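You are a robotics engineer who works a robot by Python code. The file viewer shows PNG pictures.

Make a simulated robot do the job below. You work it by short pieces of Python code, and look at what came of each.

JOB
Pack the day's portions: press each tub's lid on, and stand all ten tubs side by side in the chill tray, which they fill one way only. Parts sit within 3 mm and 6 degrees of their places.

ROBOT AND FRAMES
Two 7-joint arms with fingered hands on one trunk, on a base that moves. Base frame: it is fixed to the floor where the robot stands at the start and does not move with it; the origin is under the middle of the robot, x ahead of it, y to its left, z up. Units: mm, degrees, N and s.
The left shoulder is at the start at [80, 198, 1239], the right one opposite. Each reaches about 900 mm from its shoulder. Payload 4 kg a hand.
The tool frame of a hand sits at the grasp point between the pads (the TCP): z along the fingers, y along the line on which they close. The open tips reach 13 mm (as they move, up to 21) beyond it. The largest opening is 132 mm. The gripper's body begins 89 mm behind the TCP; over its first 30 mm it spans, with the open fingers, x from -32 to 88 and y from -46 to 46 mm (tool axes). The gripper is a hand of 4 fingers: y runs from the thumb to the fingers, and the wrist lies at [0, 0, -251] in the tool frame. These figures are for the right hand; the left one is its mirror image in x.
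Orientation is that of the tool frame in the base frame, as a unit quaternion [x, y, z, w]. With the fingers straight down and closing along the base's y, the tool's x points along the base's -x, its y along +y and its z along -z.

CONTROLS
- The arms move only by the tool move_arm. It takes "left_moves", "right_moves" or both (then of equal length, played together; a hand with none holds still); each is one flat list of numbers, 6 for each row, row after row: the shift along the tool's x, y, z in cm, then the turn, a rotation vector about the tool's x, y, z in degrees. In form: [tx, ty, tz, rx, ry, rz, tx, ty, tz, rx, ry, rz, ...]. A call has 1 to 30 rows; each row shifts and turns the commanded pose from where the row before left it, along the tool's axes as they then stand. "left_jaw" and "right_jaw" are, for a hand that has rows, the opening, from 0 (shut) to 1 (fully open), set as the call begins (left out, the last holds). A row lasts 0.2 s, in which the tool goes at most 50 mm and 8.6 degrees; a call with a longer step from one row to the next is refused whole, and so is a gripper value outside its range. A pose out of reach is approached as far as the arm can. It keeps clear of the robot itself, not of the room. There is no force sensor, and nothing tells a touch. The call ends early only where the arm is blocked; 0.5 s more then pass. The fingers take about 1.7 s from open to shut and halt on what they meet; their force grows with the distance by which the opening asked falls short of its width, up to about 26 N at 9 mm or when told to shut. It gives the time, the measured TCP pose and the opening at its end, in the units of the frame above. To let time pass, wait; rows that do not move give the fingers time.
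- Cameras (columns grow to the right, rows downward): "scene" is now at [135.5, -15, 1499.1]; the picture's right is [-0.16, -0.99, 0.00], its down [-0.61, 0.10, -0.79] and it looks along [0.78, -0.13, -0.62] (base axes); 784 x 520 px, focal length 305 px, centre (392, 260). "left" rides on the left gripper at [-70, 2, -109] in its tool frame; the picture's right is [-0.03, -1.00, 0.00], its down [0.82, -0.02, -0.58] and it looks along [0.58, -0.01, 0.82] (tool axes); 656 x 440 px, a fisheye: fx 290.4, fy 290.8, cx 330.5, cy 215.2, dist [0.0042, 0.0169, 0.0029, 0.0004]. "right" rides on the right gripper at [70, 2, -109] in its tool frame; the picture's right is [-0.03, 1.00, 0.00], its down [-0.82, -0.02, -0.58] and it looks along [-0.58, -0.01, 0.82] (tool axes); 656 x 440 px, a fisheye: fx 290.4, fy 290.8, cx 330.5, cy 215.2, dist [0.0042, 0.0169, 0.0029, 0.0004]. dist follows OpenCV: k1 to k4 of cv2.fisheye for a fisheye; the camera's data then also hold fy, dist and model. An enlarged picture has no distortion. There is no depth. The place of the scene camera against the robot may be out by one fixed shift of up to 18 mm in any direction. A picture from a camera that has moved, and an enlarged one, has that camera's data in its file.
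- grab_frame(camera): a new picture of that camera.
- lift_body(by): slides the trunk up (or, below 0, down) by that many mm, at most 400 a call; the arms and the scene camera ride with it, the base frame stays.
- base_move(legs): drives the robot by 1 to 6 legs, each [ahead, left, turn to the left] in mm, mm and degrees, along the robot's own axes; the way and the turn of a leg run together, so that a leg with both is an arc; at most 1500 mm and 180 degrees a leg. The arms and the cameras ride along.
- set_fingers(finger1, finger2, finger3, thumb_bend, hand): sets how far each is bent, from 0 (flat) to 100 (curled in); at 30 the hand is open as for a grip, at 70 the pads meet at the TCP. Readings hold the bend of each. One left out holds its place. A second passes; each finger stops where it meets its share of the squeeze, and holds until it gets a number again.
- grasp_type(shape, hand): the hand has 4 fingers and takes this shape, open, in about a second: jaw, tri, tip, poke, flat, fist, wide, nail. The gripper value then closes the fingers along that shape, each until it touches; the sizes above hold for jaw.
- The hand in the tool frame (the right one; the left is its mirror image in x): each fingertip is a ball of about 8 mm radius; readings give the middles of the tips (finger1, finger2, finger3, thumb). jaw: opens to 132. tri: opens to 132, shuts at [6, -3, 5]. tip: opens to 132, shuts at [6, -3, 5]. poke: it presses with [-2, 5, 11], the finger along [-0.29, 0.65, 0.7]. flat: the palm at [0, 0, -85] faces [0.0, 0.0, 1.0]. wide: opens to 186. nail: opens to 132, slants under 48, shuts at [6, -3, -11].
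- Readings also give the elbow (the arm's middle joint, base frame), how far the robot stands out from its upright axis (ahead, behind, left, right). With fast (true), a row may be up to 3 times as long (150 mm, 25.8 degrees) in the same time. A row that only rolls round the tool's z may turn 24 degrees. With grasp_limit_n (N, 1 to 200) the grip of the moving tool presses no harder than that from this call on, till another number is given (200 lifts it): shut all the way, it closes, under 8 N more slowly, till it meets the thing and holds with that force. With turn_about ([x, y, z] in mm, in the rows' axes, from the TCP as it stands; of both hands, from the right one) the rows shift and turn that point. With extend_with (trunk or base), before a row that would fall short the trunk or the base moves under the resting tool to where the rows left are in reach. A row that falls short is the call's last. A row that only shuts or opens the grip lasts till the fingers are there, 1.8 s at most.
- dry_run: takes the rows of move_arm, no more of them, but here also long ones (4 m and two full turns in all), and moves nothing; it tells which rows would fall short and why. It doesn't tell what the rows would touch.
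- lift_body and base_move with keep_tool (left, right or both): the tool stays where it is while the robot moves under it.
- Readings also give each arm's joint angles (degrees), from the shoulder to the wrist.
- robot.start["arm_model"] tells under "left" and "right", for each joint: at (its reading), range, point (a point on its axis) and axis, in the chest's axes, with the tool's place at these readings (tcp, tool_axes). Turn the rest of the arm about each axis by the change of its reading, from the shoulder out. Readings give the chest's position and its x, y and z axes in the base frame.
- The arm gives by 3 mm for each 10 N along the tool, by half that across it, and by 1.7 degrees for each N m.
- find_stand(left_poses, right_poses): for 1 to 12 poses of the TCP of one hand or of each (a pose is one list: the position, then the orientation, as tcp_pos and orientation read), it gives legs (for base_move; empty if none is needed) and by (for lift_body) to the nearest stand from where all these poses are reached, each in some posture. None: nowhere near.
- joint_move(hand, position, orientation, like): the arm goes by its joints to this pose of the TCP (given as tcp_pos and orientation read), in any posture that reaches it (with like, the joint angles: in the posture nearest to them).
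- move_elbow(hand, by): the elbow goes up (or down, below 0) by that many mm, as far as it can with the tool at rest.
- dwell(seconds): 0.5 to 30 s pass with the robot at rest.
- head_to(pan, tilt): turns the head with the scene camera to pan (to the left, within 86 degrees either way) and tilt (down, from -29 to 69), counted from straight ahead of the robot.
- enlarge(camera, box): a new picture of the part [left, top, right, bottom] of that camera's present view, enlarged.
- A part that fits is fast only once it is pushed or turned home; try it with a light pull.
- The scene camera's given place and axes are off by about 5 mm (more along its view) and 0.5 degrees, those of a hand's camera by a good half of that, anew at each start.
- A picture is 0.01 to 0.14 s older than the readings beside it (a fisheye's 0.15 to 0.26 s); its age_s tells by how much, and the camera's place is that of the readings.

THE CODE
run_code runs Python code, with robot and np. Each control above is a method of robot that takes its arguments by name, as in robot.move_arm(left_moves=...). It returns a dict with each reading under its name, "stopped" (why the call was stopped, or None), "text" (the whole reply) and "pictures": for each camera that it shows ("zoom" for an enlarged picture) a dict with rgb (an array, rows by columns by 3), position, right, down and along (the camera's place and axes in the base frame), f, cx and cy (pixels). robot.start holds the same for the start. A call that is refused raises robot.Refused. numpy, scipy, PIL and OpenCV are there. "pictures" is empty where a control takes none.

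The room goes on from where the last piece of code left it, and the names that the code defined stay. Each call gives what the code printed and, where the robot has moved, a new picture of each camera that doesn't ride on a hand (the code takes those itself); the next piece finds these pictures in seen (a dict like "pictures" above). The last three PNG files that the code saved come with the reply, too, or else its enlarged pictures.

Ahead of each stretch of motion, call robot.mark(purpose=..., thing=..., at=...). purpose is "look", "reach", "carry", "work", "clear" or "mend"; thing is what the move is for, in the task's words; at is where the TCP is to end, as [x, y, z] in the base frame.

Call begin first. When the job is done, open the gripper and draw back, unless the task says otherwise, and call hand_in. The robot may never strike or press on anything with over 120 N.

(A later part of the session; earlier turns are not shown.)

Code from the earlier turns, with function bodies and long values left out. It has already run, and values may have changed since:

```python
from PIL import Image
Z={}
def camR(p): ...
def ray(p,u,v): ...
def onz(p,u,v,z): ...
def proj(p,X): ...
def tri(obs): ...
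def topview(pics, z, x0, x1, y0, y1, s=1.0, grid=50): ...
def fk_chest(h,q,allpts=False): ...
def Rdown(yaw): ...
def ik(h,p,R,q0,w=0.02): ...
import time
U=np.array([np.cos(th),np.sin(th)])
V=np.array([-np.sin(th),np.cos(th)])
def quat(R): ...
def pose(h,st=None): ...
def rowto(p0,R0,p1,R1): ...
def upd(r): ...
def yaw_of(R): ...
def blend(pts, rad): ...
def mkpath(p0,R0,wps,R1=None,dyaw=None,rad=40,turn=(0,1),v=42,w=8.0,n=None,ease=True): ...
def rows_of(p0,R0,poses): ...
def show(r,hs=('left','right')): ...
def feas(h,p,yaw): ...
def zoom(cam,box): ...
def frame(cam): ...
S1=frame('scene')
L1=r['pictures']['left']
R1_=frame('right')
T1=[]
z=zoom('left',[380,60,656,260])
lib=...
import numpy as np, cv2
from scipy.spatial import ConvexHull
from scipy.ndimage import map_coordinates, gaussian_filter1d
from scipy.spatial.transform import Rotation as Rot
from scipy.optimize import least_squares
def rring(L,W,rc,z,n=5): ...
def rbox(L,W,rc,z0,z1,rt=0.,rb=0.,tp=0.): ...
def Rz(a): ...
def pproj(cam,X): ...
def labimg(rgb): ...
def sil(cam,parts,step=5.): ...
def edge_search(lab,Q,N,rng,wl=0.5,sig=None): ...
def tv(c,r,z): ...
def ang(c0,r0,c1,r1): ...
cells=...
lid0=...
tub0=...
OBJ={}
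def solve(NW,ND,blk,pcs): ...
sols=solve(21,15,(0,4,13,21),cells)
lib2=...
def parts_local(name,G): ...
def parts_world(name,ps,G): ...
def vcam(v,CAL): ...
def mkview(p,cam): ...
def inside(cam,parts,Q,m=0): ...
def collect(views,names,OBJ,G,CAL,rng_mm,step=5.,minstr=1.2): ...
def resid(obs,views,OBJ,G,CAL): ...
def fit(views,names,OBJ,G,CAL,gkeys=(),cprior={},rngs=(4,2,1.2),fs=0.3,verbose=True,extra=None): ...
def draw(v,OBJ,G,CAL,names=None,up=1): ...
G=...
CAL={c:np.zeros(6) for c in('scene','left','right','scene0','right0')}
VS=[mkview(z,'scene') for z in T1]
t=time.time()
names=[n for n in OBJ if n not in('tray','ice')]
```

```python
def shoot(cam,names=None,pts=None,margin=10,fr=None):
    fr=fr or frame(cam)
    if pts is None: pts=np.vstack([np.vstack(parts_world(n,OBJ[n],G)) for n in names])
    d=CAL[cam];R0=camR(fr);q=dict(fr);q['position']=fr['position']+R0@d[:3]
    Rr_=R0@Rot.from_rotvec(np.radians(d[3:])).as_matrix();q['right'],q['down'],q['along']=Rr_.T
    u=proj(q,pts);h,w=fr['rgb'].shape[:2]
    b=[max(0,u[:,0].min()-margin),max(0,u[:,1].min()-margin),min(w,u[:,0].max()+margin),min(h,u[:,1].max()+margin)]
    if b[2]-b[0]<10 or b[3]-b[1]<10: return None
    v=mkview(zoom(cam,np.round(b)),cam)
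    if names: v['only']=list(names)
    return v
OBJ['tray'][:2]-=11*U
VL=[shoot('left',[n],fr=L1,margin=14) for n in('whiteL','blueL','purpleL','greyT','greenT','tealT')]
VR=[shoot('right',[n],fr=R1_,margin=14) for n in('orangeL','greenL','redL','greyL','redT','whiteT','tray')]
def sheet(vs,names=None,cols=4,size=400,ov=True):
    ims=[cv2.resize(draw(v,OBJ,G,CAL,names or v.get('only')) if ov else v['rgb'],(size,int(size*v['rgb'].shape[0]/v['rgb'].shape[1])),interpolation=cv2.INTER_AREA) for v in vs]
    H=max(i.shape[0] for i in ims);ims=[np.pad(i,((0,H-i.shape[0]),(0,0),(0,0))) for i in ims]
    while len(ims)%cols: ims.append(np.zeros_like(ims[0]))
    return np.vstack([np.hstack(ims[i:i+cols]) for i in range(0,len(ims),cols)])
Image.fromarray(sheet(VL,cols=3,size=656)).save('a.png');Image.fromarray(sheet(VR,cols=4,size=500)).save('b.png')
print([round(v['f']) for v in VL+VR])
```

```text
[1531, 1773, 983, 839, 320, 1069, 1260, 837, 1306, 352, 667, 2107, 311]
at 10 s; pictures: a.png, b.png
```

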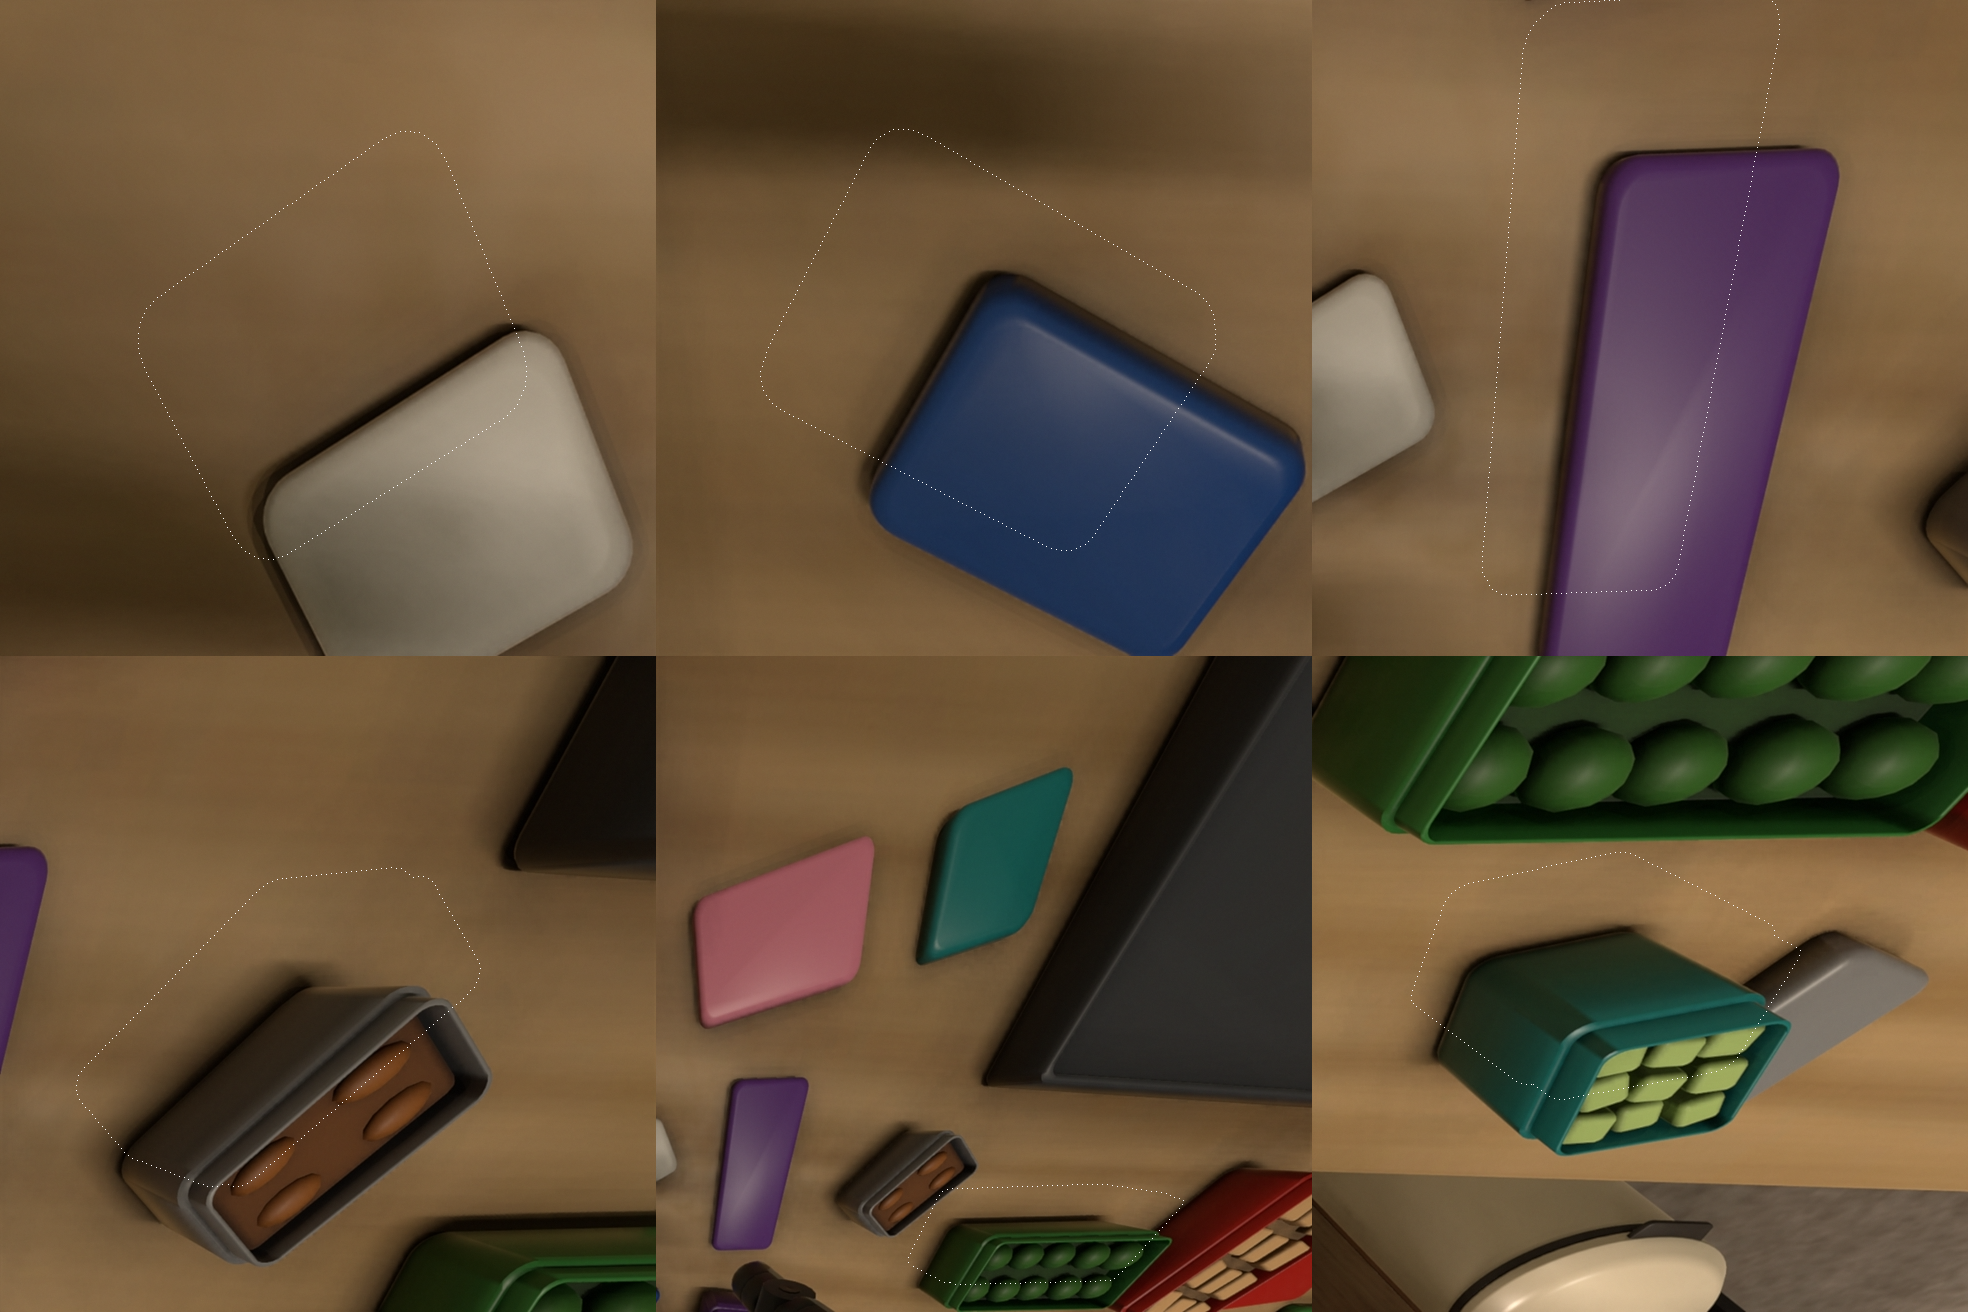

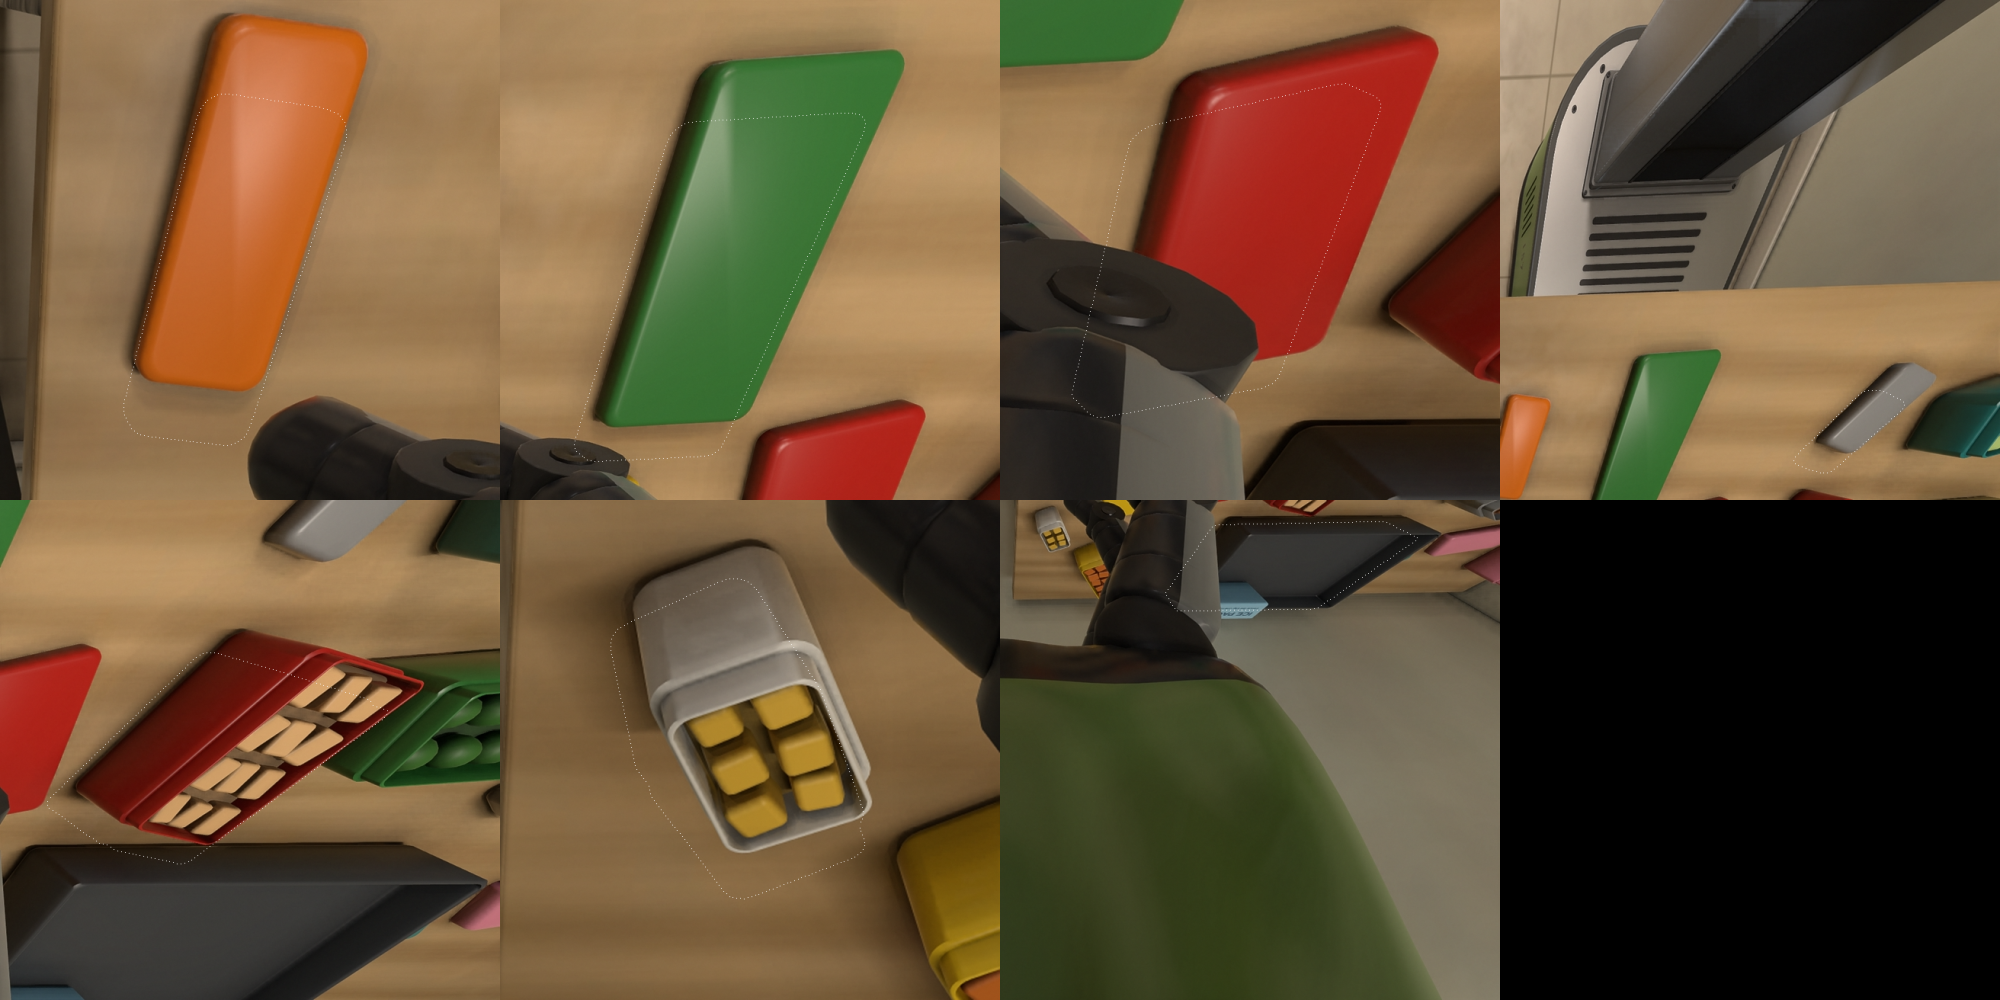

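```python
k=656/500
corr=[(VL[0],447,500,'whiteL',8),(VL[1],431,465,'blueL',8),(VL[3],345,470,'greyT',46),(VL[5],357,427,'tealT',46),(VR[0],252*k,212*k,'orangeL',8),(VR[5],268*k,265*k,'whiteT',46),(VR[4],285*k,260*k,'redT',46)]
o=S1['position']
def f(x):
    sh=x[:3];z0=x[3];res=[]
    for v,u_,v_,n,h in corr:
        X=np.r_[OBJ[n][:2],850+h];d=X-o;X2=o+sh+d*(z0+h-o[2]-sh[2])/d[2]
        cam=vcam(v,CAL);q=pproj(cam,X2[None])[0];res+=list((q-[u_,v_])/cam[2]*((X2-cam[0])@cam[1])[2])
    return np.r_[res,sh*0.08]
s=least_squares(f,[0,0,0,850.]);print(s.x,s.fun)
sh=s.x[:3];z0=s.x[3]
for n in OBJ:
    h=8 if n[-1]=='L' else 35
    d=np.r_[OBJ[n][:2],850+h]-o;OBJ[n][:2]=(o+sh+d*(z0+h-o[2]-sh[2])/d[2])[:2]
G['z0']=z0;CAL['scene'][:3]=camR(S1).T@sh;G['tp']=2.
VL=[shoot('left',[n],fr=L1,margin=10) for n in('whiteL','blueL','purpleL','greyT','greenT','tealT')]
VL[4]['only']+=['pinkL','tealL']
VR=[shoot('right',[n],fr=R1_,margin=10) for n in('orangeL','greenL','redL','greyL','redT','whiteT')]
Image.fromarray(sheet(VL+VR,cols=4,size=500)).save('a.png')
```

```text
[-12.533  -5.681  -9.14  856.673] [-2.477  3.685 -1.618  2.386 -0.706  4.683  1.248  1.807 -0.208  3.779  4.062  1.698 -6.748  2.449 -1.003 -0.454 -0.731]
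at 10 s; pictures: a.png
```

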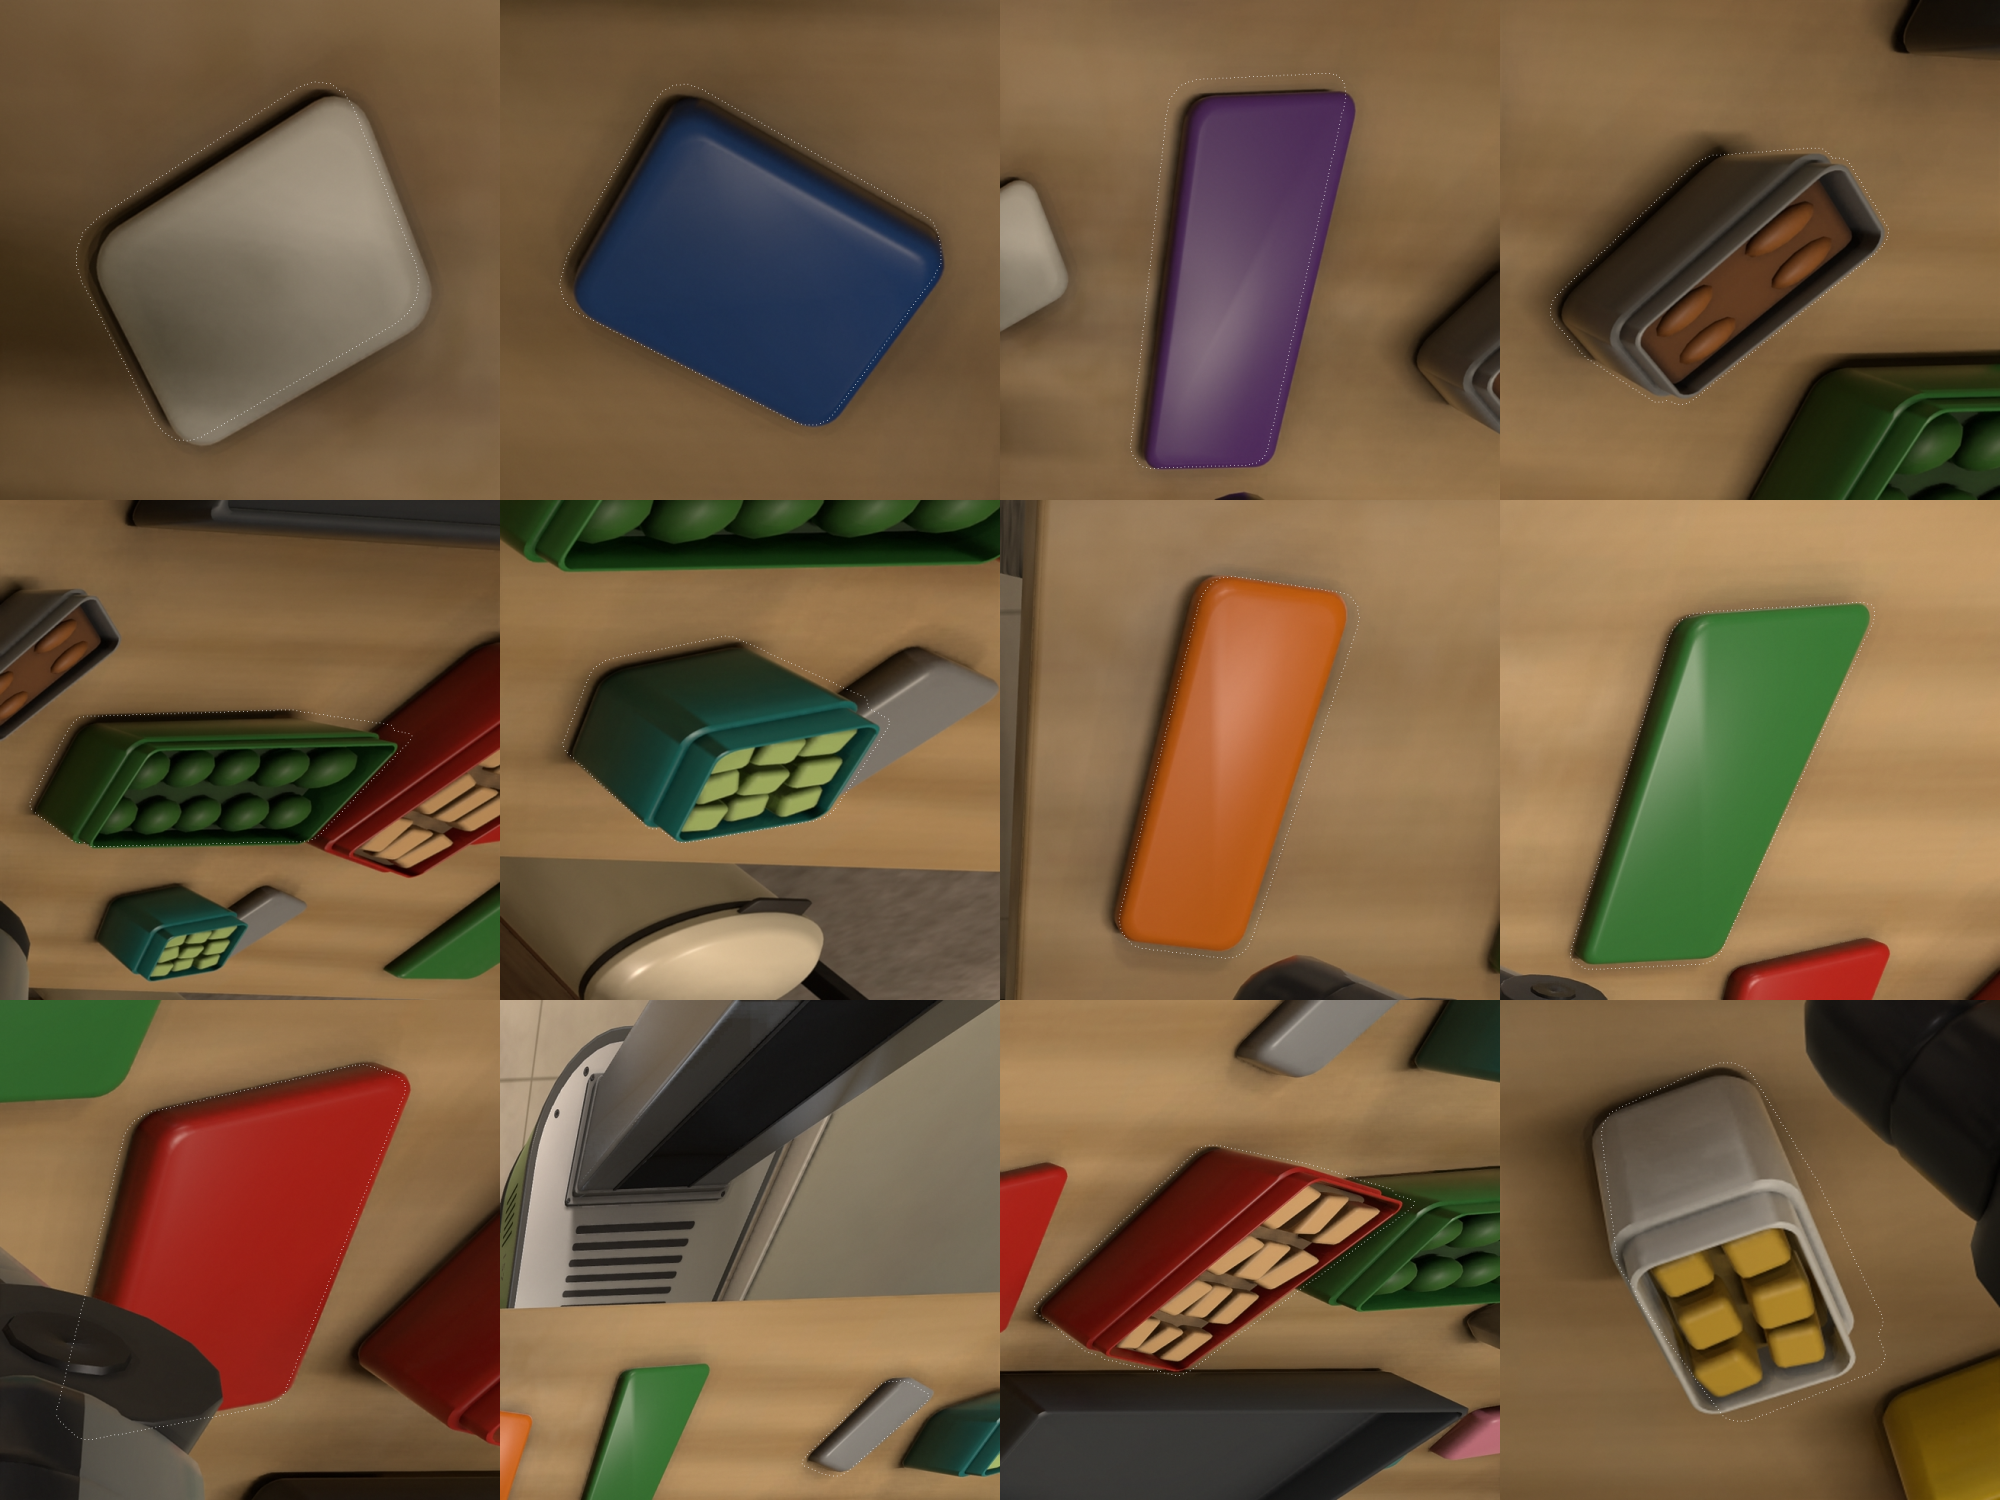

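```python
def parts_local(name,G):
    if name in('tray','ice'):
        if name=='tray': return [rbox(G['tD'],G['tW'],G['trc'],0,G['tH'],1.,1.,G.get('ttp',0))]
        return [rbox(G['iD'],G['iW'],G['irc'],2,G['iH'],G['irt'],1.)]
    c=name[:-1];a,b=cells[c];L=a*G['p']-G['g']+G.get('dL'+c,0);W=b*G['p']-G['g']+G.get('dW'+c,0)
    if name[-1]=='L': return [rbox(L,W,G['rc'],0,G['hl'],G['rt'],G['rbl'])]
    Lb,Wb=L-2*G['db'],W-2*G['db'];H=G['H'+c];hb=H-G['hn']
    body=rbox(Lb,Wb,G['rc'],0,hb,G['rs'],G['rb'],G['tp'])
    if name[-1]=='T': return [body,rbox(L-2*G['dn'],W-2*G['dn'],G['rcn'],hb-3,H,0.3,0.)]
    if name[-1]=='C': return [body,rbox(L,W,G['rc'],hb+G['gap'],hb+G['gap']+G['hl'],G['rt'],G['rbl'])]
G.update({'H'+c:44. for c in cells});G['hn']=8.;G['gap']=0.3;G['ttp']=0.
CP={'scene':(np.zeros(6),np.r_[12,12,12,.5,.5,.5]),'left':(np.zeros(6),np.r_[2,2,2,.3,.3,.3]),'right':(np.zeros(6),np.r_[2,2,2,.3,.3,.3])}
t=time.time()
views=VS+VL+VR
obs=fit(views,names,OBJ,G,CAL,gkeys=['z0','p','g','hl','tp','dn']+['H'+c for c in cells],cprior=CP,rngs=(4,2.5,1.5))
print(time.time()-t);print({k:round(float(v),2) for k,v in G.items()});print(CAL)
Image.fromarray(sheet(VL+VR,cols=4,size=500)).save('a.png')
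```

```text
rng 4 n 6599 med 0.269 in.5 0.72
rng 2.5 n 6564 med 0.188 in.5 0.8
rng 1.5 n 6563 med 0.119 in.5 0.86
61.64767909049988
{'z0': 858.94, 'p': 12.0, 'g': 1.53, 'rc': 6.0, 'hl': 10.81, 'rt': 3.0, 'rbl': 0.5, 'db': 0.0, 'hb': 38.0, 'rs': 0.5, 'rb': 2.0, 'tp': 1.05, 'dn': 1.88, 'rcn': 4.5, 'H': 46.0, 'tD': 195.0, 'tW': 270.0, 'trc': 6.0, 'tH': 35.0, 'iD': 48.0, 'iW': 98.0, 'irc': 4.0, 'iH': 55.0, 'irt': 3.0, 'Hgreen': 43.48, 'Hred': 42.49, 'Hpurple': 41.78, 'Hyellow': 41.07, 'Hpink': 42.65, 'Horange': 42.08, 'Hblue': 47.79, 'Hgrey': 42.84, 'Hteal': 43.01, 'Hwhite': 42.89, 'hn': 8.0, 'gap': 0.3, 'ttp': 0.0}
{'scene': array([ 8.436, 15.145, -0.286,  0.043,  0.11 ,  0.098]), 'left': array([-0.085,  0.65 , -0.574,  0.181,  0.161, -0.142]), 'right': array([ 0.177,  0.096,  0.883,  0.139, -0.236,  0.221]), 'scene0': array([0., 0., 0., 0., 0., 0.]), 'right0': array([0., 0., 0., 0., 0., 0.])}
at 10 s; pictures: a.png
```

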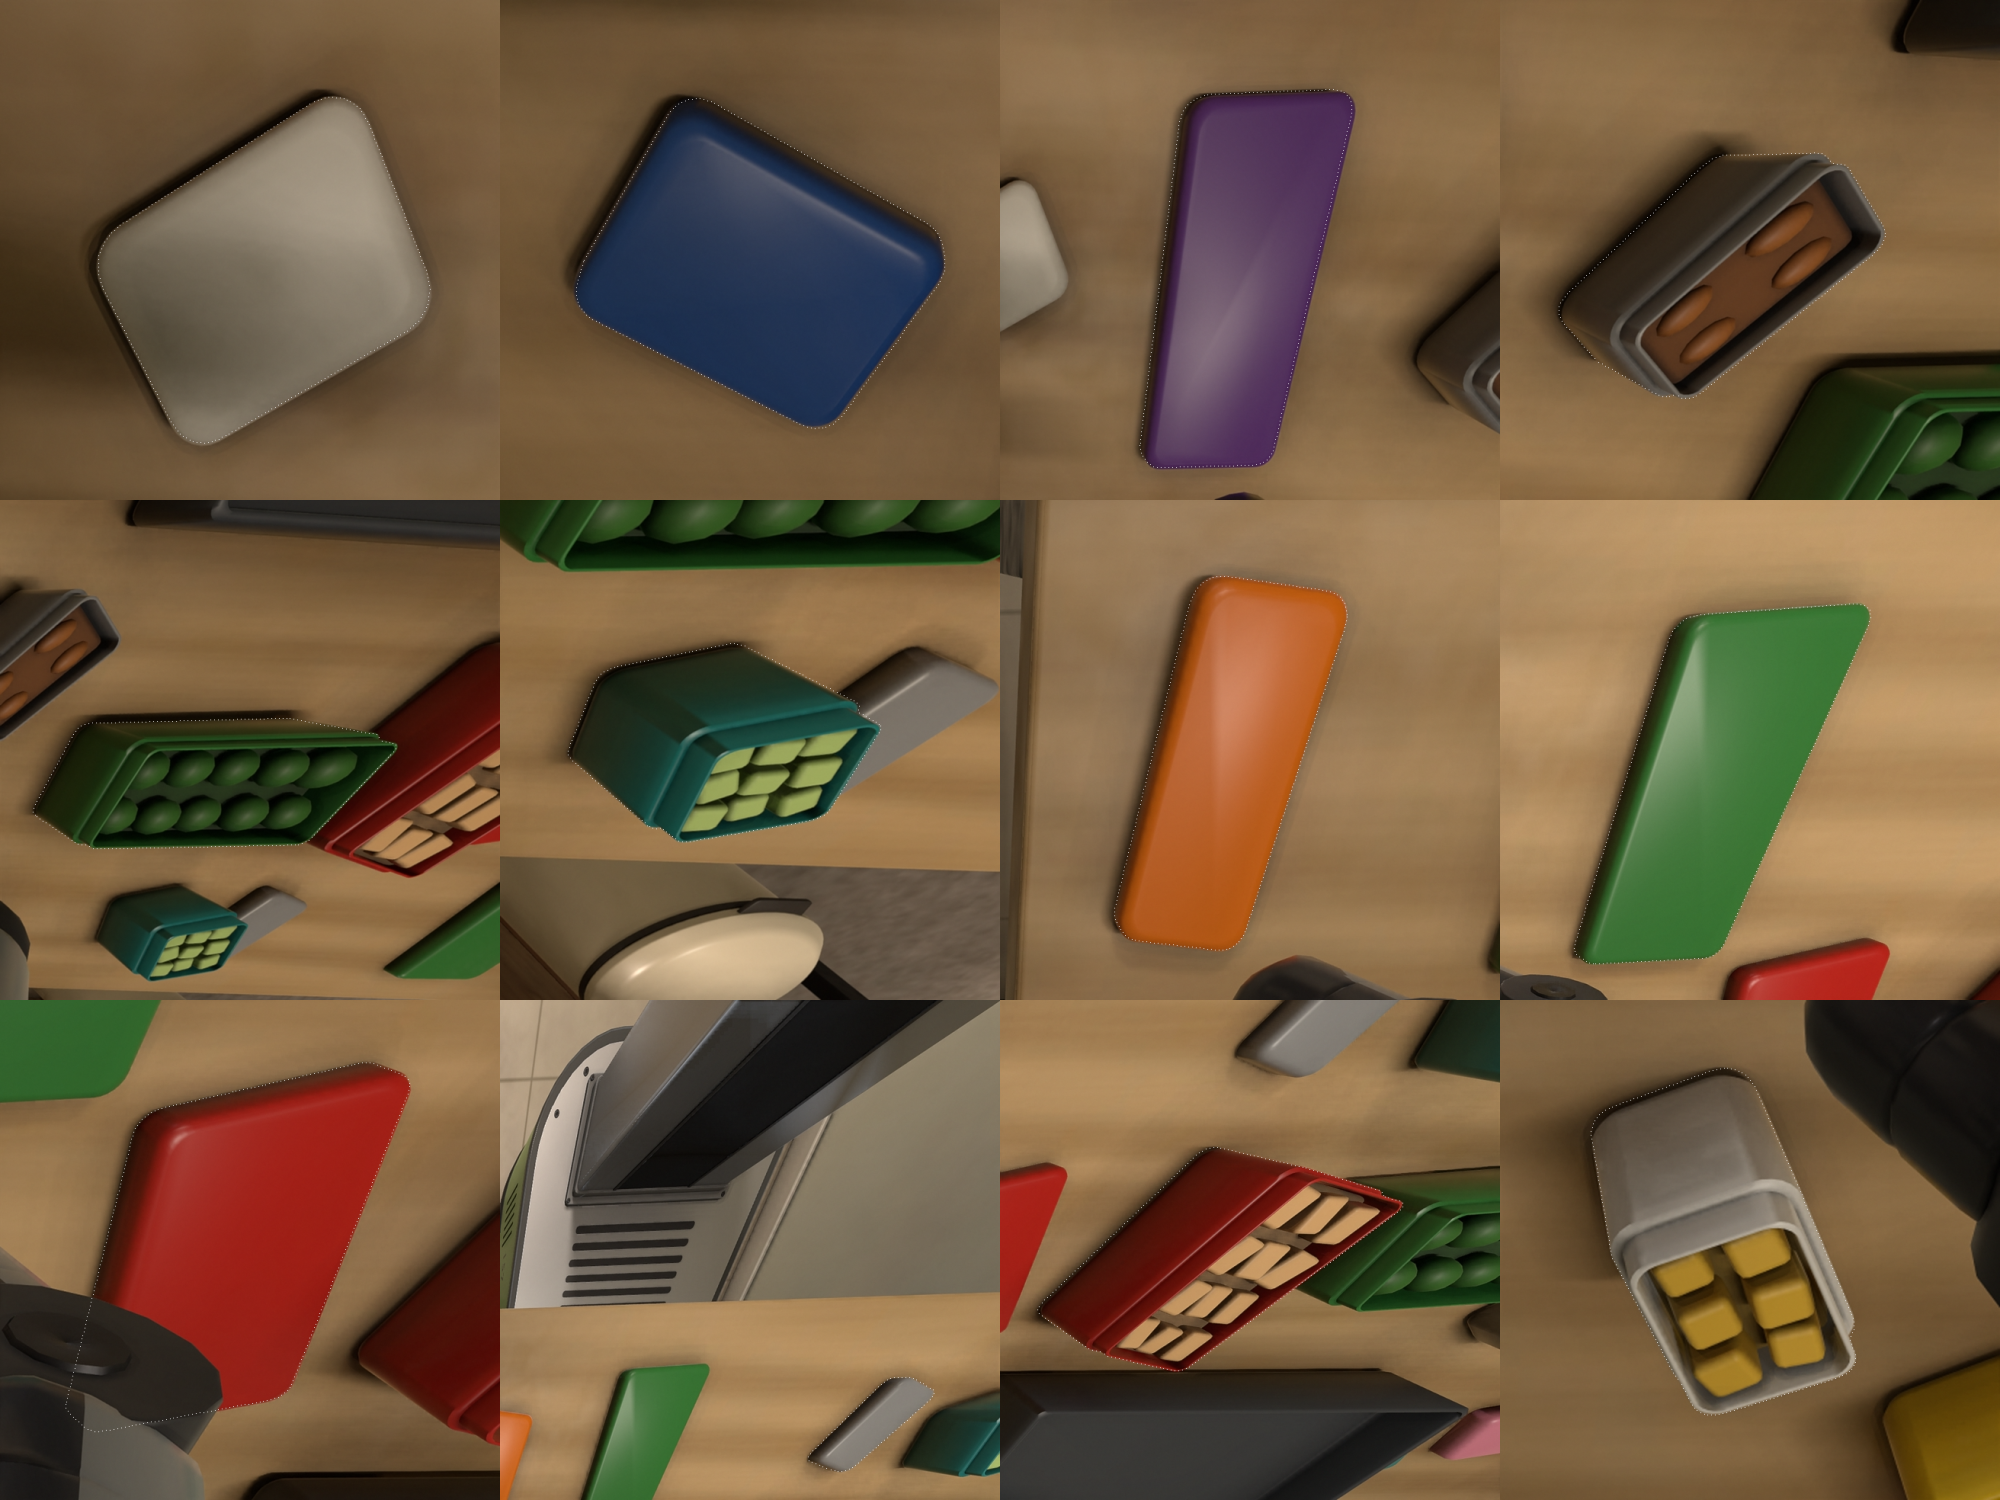

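```python
def parts_local(name,G):
    if name in('tray','ice'):
        if name=='tray': return [rbox(G['tD'],G['tW'],G['trc'],0,G['tH'],1.,1.,G.get('ttp',0))]
        return [rbox(G['iD'],G['iW'],G['irc'],2,G['iH'],G['irt'],1.)]
    c=name[:-1];a,b=cells[c];L=a*G['p']-G['g'];W=b*G['p']-G['g']
    if name[-1]=='L': return [rbox(L,W,G['rc'],0,G['hl'],G['rt'],G['rbl'])]
    Lb,Wb=L-2*G['db'],W-2*G['db'];H=G['H'];hb=H-G['hn']
    body=rbox(Lb,Wb,G['rc'],0,hb,G['rs'],G['rb'],G['tp'])
    if name[-1]=='T': return [body,rbox(L-2*G['dn'],W-2*G['dn'],G['rcn'],hb-3,H,0.3,0.)]
    if name[-1]=='C': return [body,rbox(L,W,G['rc'],hb+G['gap'],hb+G['gap']+G['hl'],G['rt'],G['rbl'])]
for c in cells: G.pop('H'+c,None)
G['H']=43.;G.update(tD=186.,tW=258.,iD=46.5,iW=94.5,iH=50.,tH=32.)
V0=[mkview(Z[k],'scene0') for k in 'abc']
shw=camR(S1)@CAL['scene'][:3];print('scene shift world',shw)
CAL['scene0'][:3]=V0[0]['R0'].T@shw
Image.fromarray(sheet(V0+[VS[1],VS[2],VS[5]],cols=2,size=784)).save('a.png')
```

```text
scene shift world [-14.512  -7.036  -6.367]
at 10 s; pictures: a.png
```

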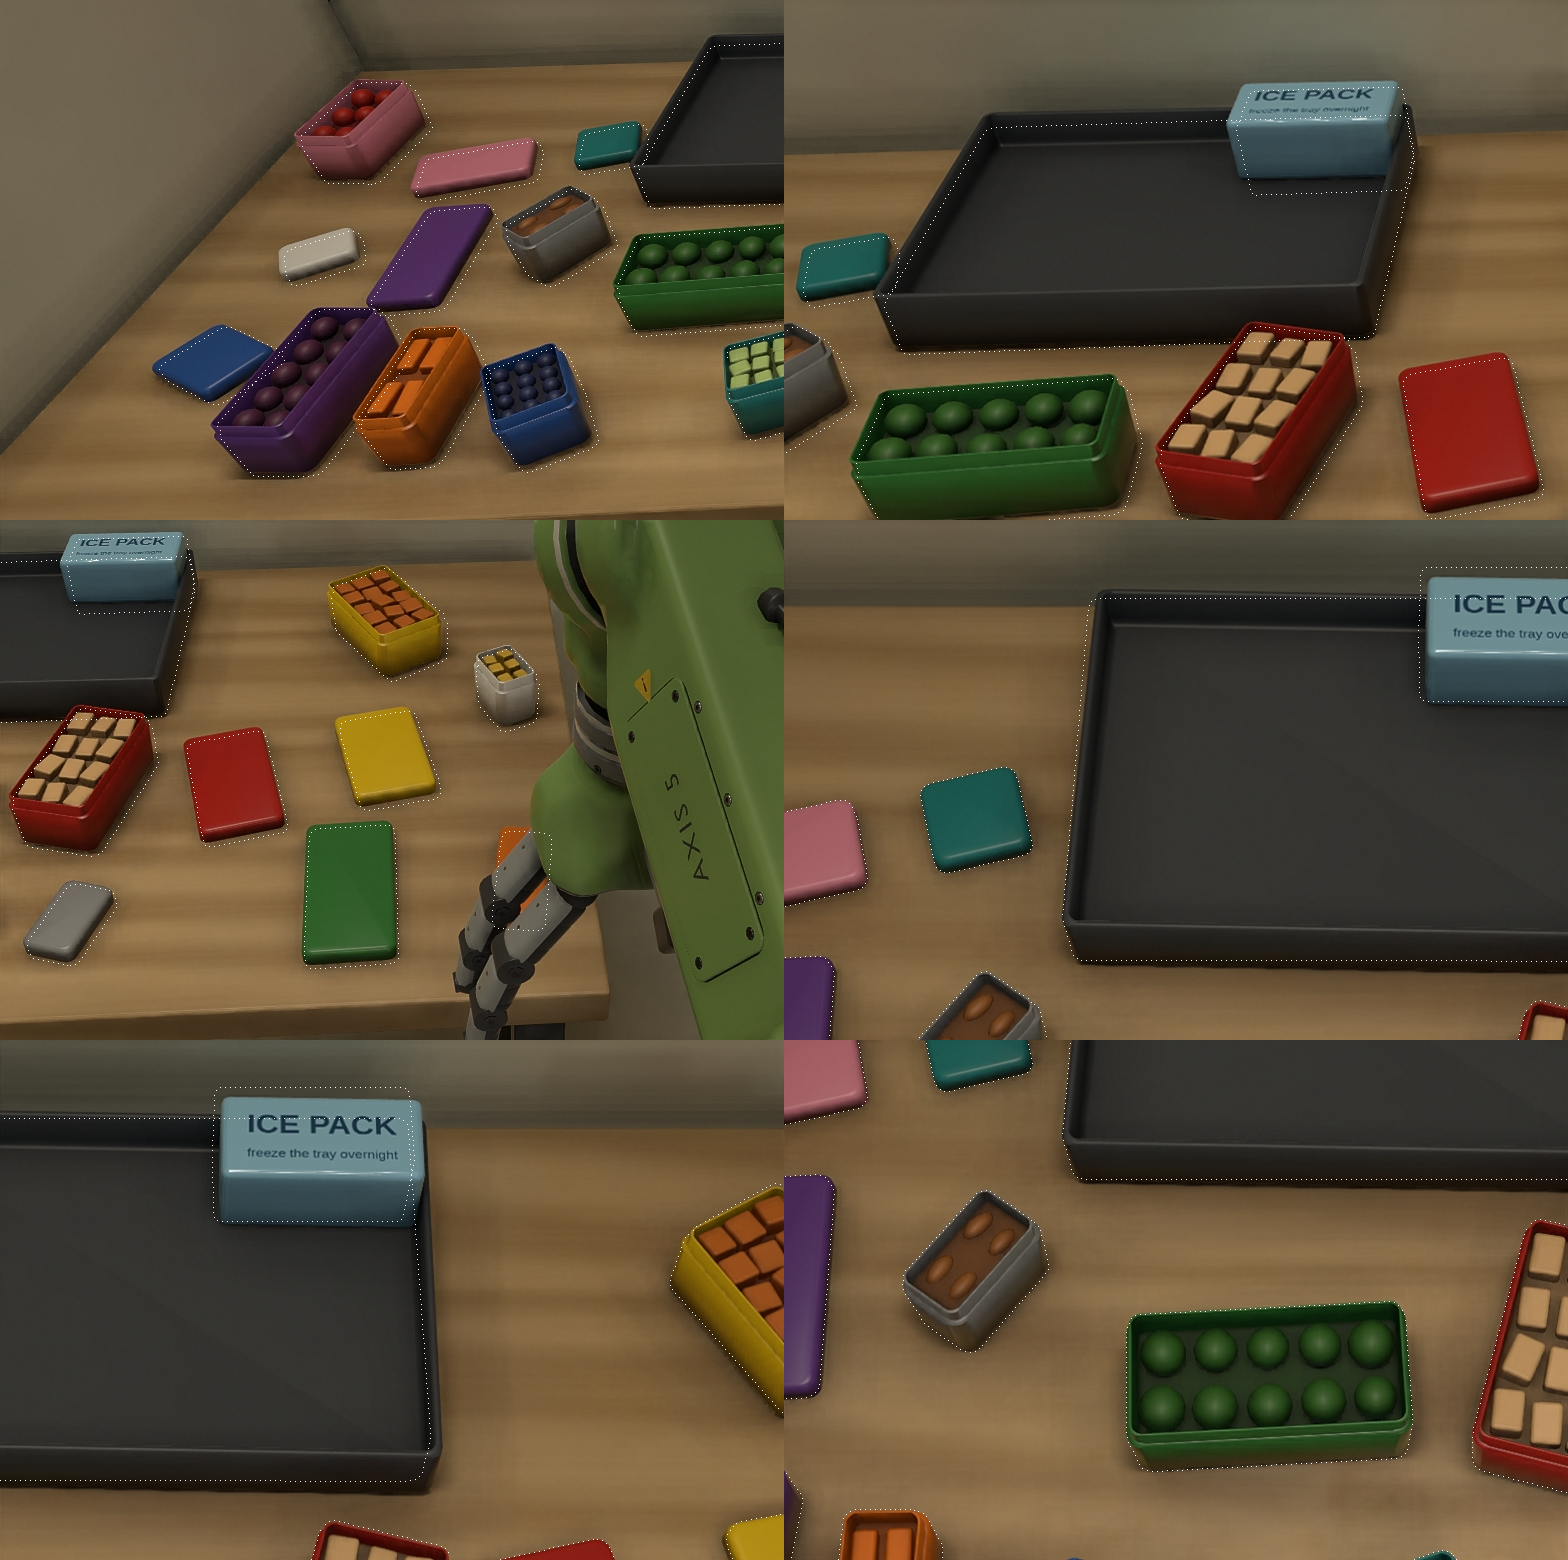

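```python
t=time.time()
CP['scene0']=(CAL['scene0'].copy(),np.r_[5,5,5,.5,.5,.5])
V0[2]['only']=[n for n in OBJ if n!='orangeL']
G0=dict(G);O0={k:v.copy() for k,v in OBJ.items()}
fit(V0,[],OBJ,G,CAL,cprior={'scene0':CP['scene0']},rngs=()) if False else None
# first the start camera alone
def fitcam(views,nms,cam,prior,rngs=(4,2,1.2)):
    for rg in rngs:
        obs=collect(views,nms,OBJ,G,CAL,rg)
        def f(x):
            C2=dict(CAL);C2[cam]=x;r=np.concatenate(resid(obs,views,OBJ,G,C2));s=max(.3,rg/4)
            return np.r_[np.sign(r)*s*np.sqrt(np.log1p((r/s)**2)),(x-prior[0])/prior[1]]
        CAL[cam]=least_squares(f,CAL[cam],method='lm').x
    return CAL[cam]
print(fitcam(V0,names,'scene0',CP['scene0']))
OBJ['tray'][:2]+=-3*V;OBJ['ice'][:2]+=-4*V-1*U;G.update(tD=190.,tW=262.,iH=46.,tH=33.)
views=VS+V0
fit(views,['tray','ice'],OBJ,G,CAL,gkeys=['tD','tW','tH','iD','iW','iH'],rngs=(4,2.5,1.5))
views=VS+VL+VR+V0
obs=fit(views,list(OBJ),OBJ,G,CAL,gkeys=['z0','p','g','hl','tp','dn','H','hn','rc','rt','rcn','db','rb','tD','tW','tH','iD','iW','iH','trc','irt'],cprior=CP,rngs=(1.5,1.0))
print(time.time()-t);print({k:round(float(v),2) for k,v in G.items()});print(CAL)
for k,v in OBJ.items():print(k,v)
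Image.fromarray(sheet([V0[1],VS[1],VS[2],VS[8]],cols=2,size=784)).save('a.png')
```

```text
[ 8.561 12.311 -5.351 -0.256  0.173  0.101]
rng 4 n 1394 med 0.132 in.5 0.82
rng 2.5 n 1478 med 0.089 in.5 0.88
rng 1.5 n 1472 med 0.075 in.5 0.91
rng 1.5 n 9364 med 0.11 in.5 0.88
rng 1.0 n 9216 med 0.098 in.5 0.91
54.9506139755249
{'z0': 858.98, 'p': 12.02, 'g': 1.38, 'rc': 6.17, 'hl': 11.11, 'rt': 3.96, 'rbl': 0.5, 'db': -0.01, 'hb': 38.0, 'rs': 0.5, 'rb': 0.12, 'tp': 1.52, 'dn': 1.9, 'rcn': 5.06, 'H': 42.27, 'tD': 186.44, 'tW': 261.61, 'trc': 6.16, 'tH': 37.56, 'iD': 46.82, 'iW': 97.58, 'irc': 4.0, 'iH': 48.8, 'irt': 10.52, 'hn': 8.12, 'gap': 0.3, 'ttp': 0.0}
{'scene': array([ 7.956, 13.931, -1.168, -0.073,  0.099,  0.065]), 'left': array([-0.279,  0.495, -0.599,  0.032,  0.064, -0.281]), 'right': array([-0.05 , -0.026,  0.641,  0.17 , -0.218,  0.217]), 'scene0': array([ 9.19 , 13.242, -5.627, -0.212,  0.114,  0.064]), 'right0': array([0., 0., 0., 0., 0., 0.])}
pinkL [1049.178  504.242   99.238]
tealL [1063.047  408.53     9.77 ]
whiteL [955.637 580.699 114.214]
purpleL [941.037 500.279  -2.422]
blueL [849.625 601.579  55.222]
redL [860.839  55.085   7.574]
yellowL [874.14  -56.923   6.041]
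greyL [742.405 158.343 -24.326]
greenL [740.927 -20.356  -4.216]
orangeL [ 735.524 -133.586  -14.001]
pinkT [1093.035  595.603  -11.16 ]
greyT [930.357 405.705 -41.486]
purpleT [795.823 513.738  -9.492]
orangeT [778.436 443.891  -4.897]
blueT [756.409 370.277  23.983]
greenT [863.628 282.29   87.443]
tealT [753.972 231.766  12.828]
redT [864.467 155.407 -20.944]
yellowT [1025.826  -71.313   24.716]
whiteT [ 921.015 -153.478   19.039]
tray [1058.101  224.537   -6.967]
ice [1127.192  135.569   -6.993]
at 10 s; pictures: a.png
```

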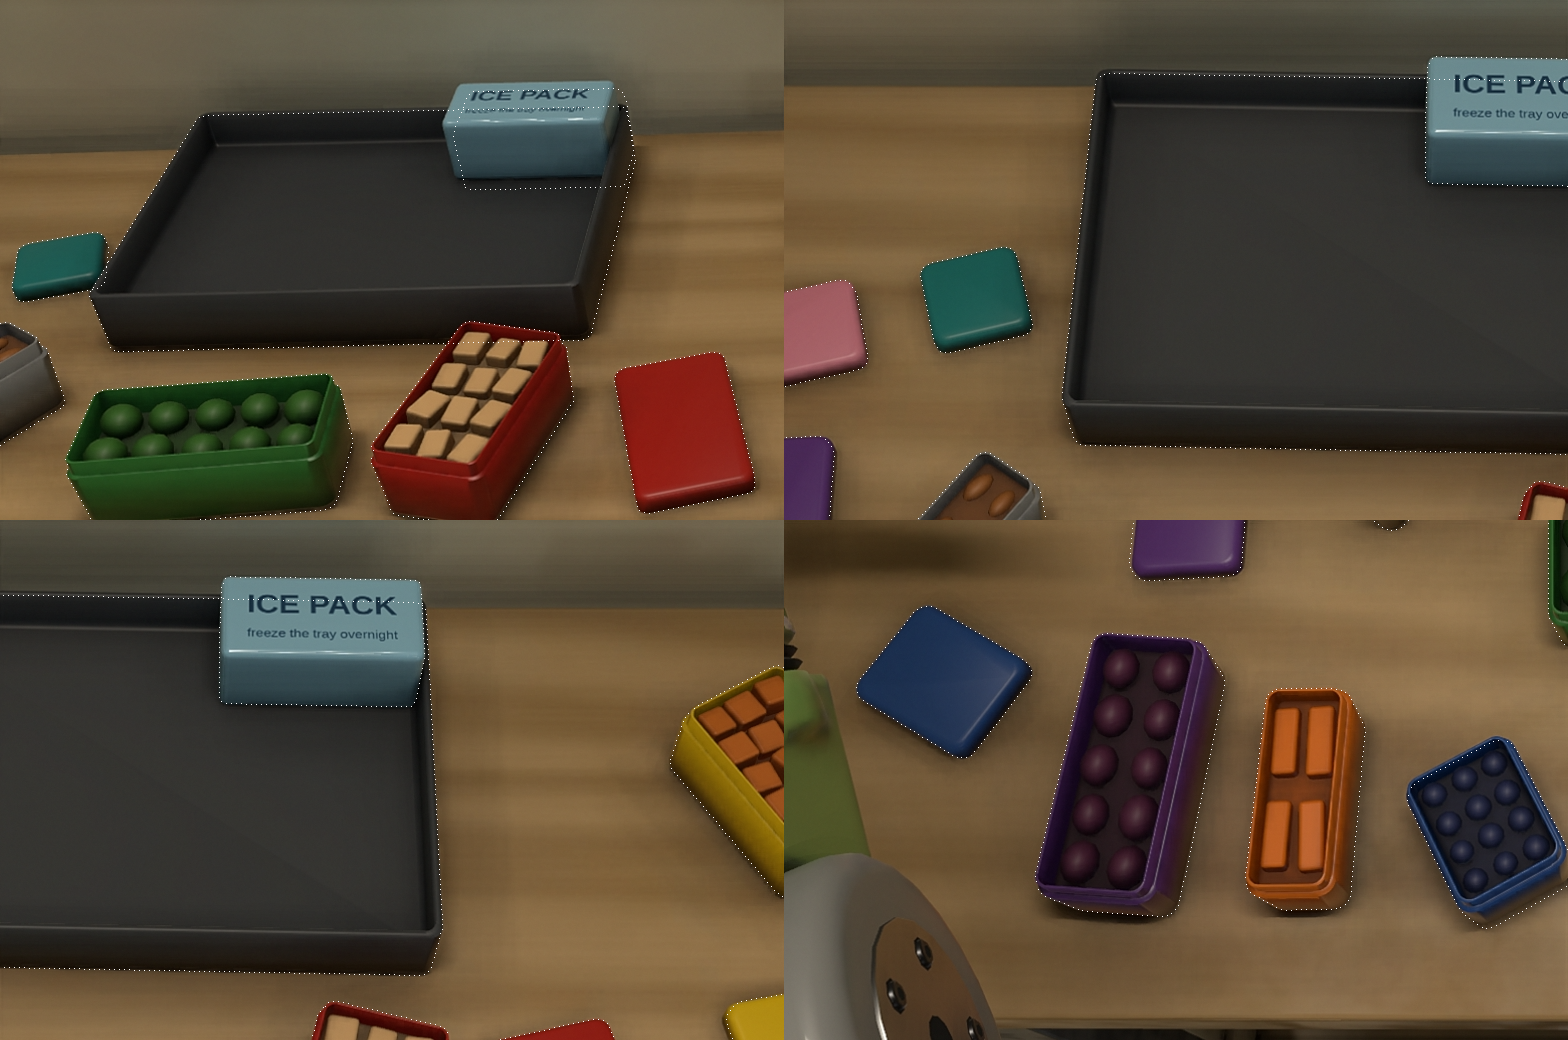

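```python
def cray(v,u_,v_):
    o,R,f,cx,cy=vcam(v,CAL);d=R@np.array([(u_-cx)/f,(v_-cy)/f,1]);return o,d/np.linalg.norm(d)
def ctri(obs):
    A=np.zeros((3,3));b=np.zeros(3);rs=[cray(*o) for o in obs]
    for o,d in rs: M=np.eye(3)-np.outer(d,d);A+=M;b+=M@o
    X=np.linalg.solve(A,b);return X,[round(float(np.linalg.norm(np.cross(X-o,d))),2) for o,d in rs]
def conz(v,u_,v_,z):
    o,d=cray(v,u_,v_);return o+d*(z-o[2])/d[2]
def intray(X):
    return Rz(-OBJ['tray'][2])@(np.array(X)-np.r_[OBJ['tray'][:2],G['z0']])
def crop(v,b,up=4,gain=1.):
    im=np.clip(v['rgb'][b[1]:b[3],b[0]:b[2]].astype(float)*gain,0,255).astype(np.uint8);return cv2.resize(im,None,fx=up,fy=up,interpolation=cv2.INTER_CUBIC)
Image.fromarray(np.vstack([crop(V0[1],[420,60,660,200],5,1.8),crop(VS[2],[200,45,440,200],5,1.8)])).save('a.png')
Image.fromarray(np.hstack([crop(V0[1],[170,90,290,190],6,2.5),crop(VS[1],[280,50,400,150],6,2.5)])).save('b.png')
```

```text
at 10 s; pictures: a.png, b.png
```

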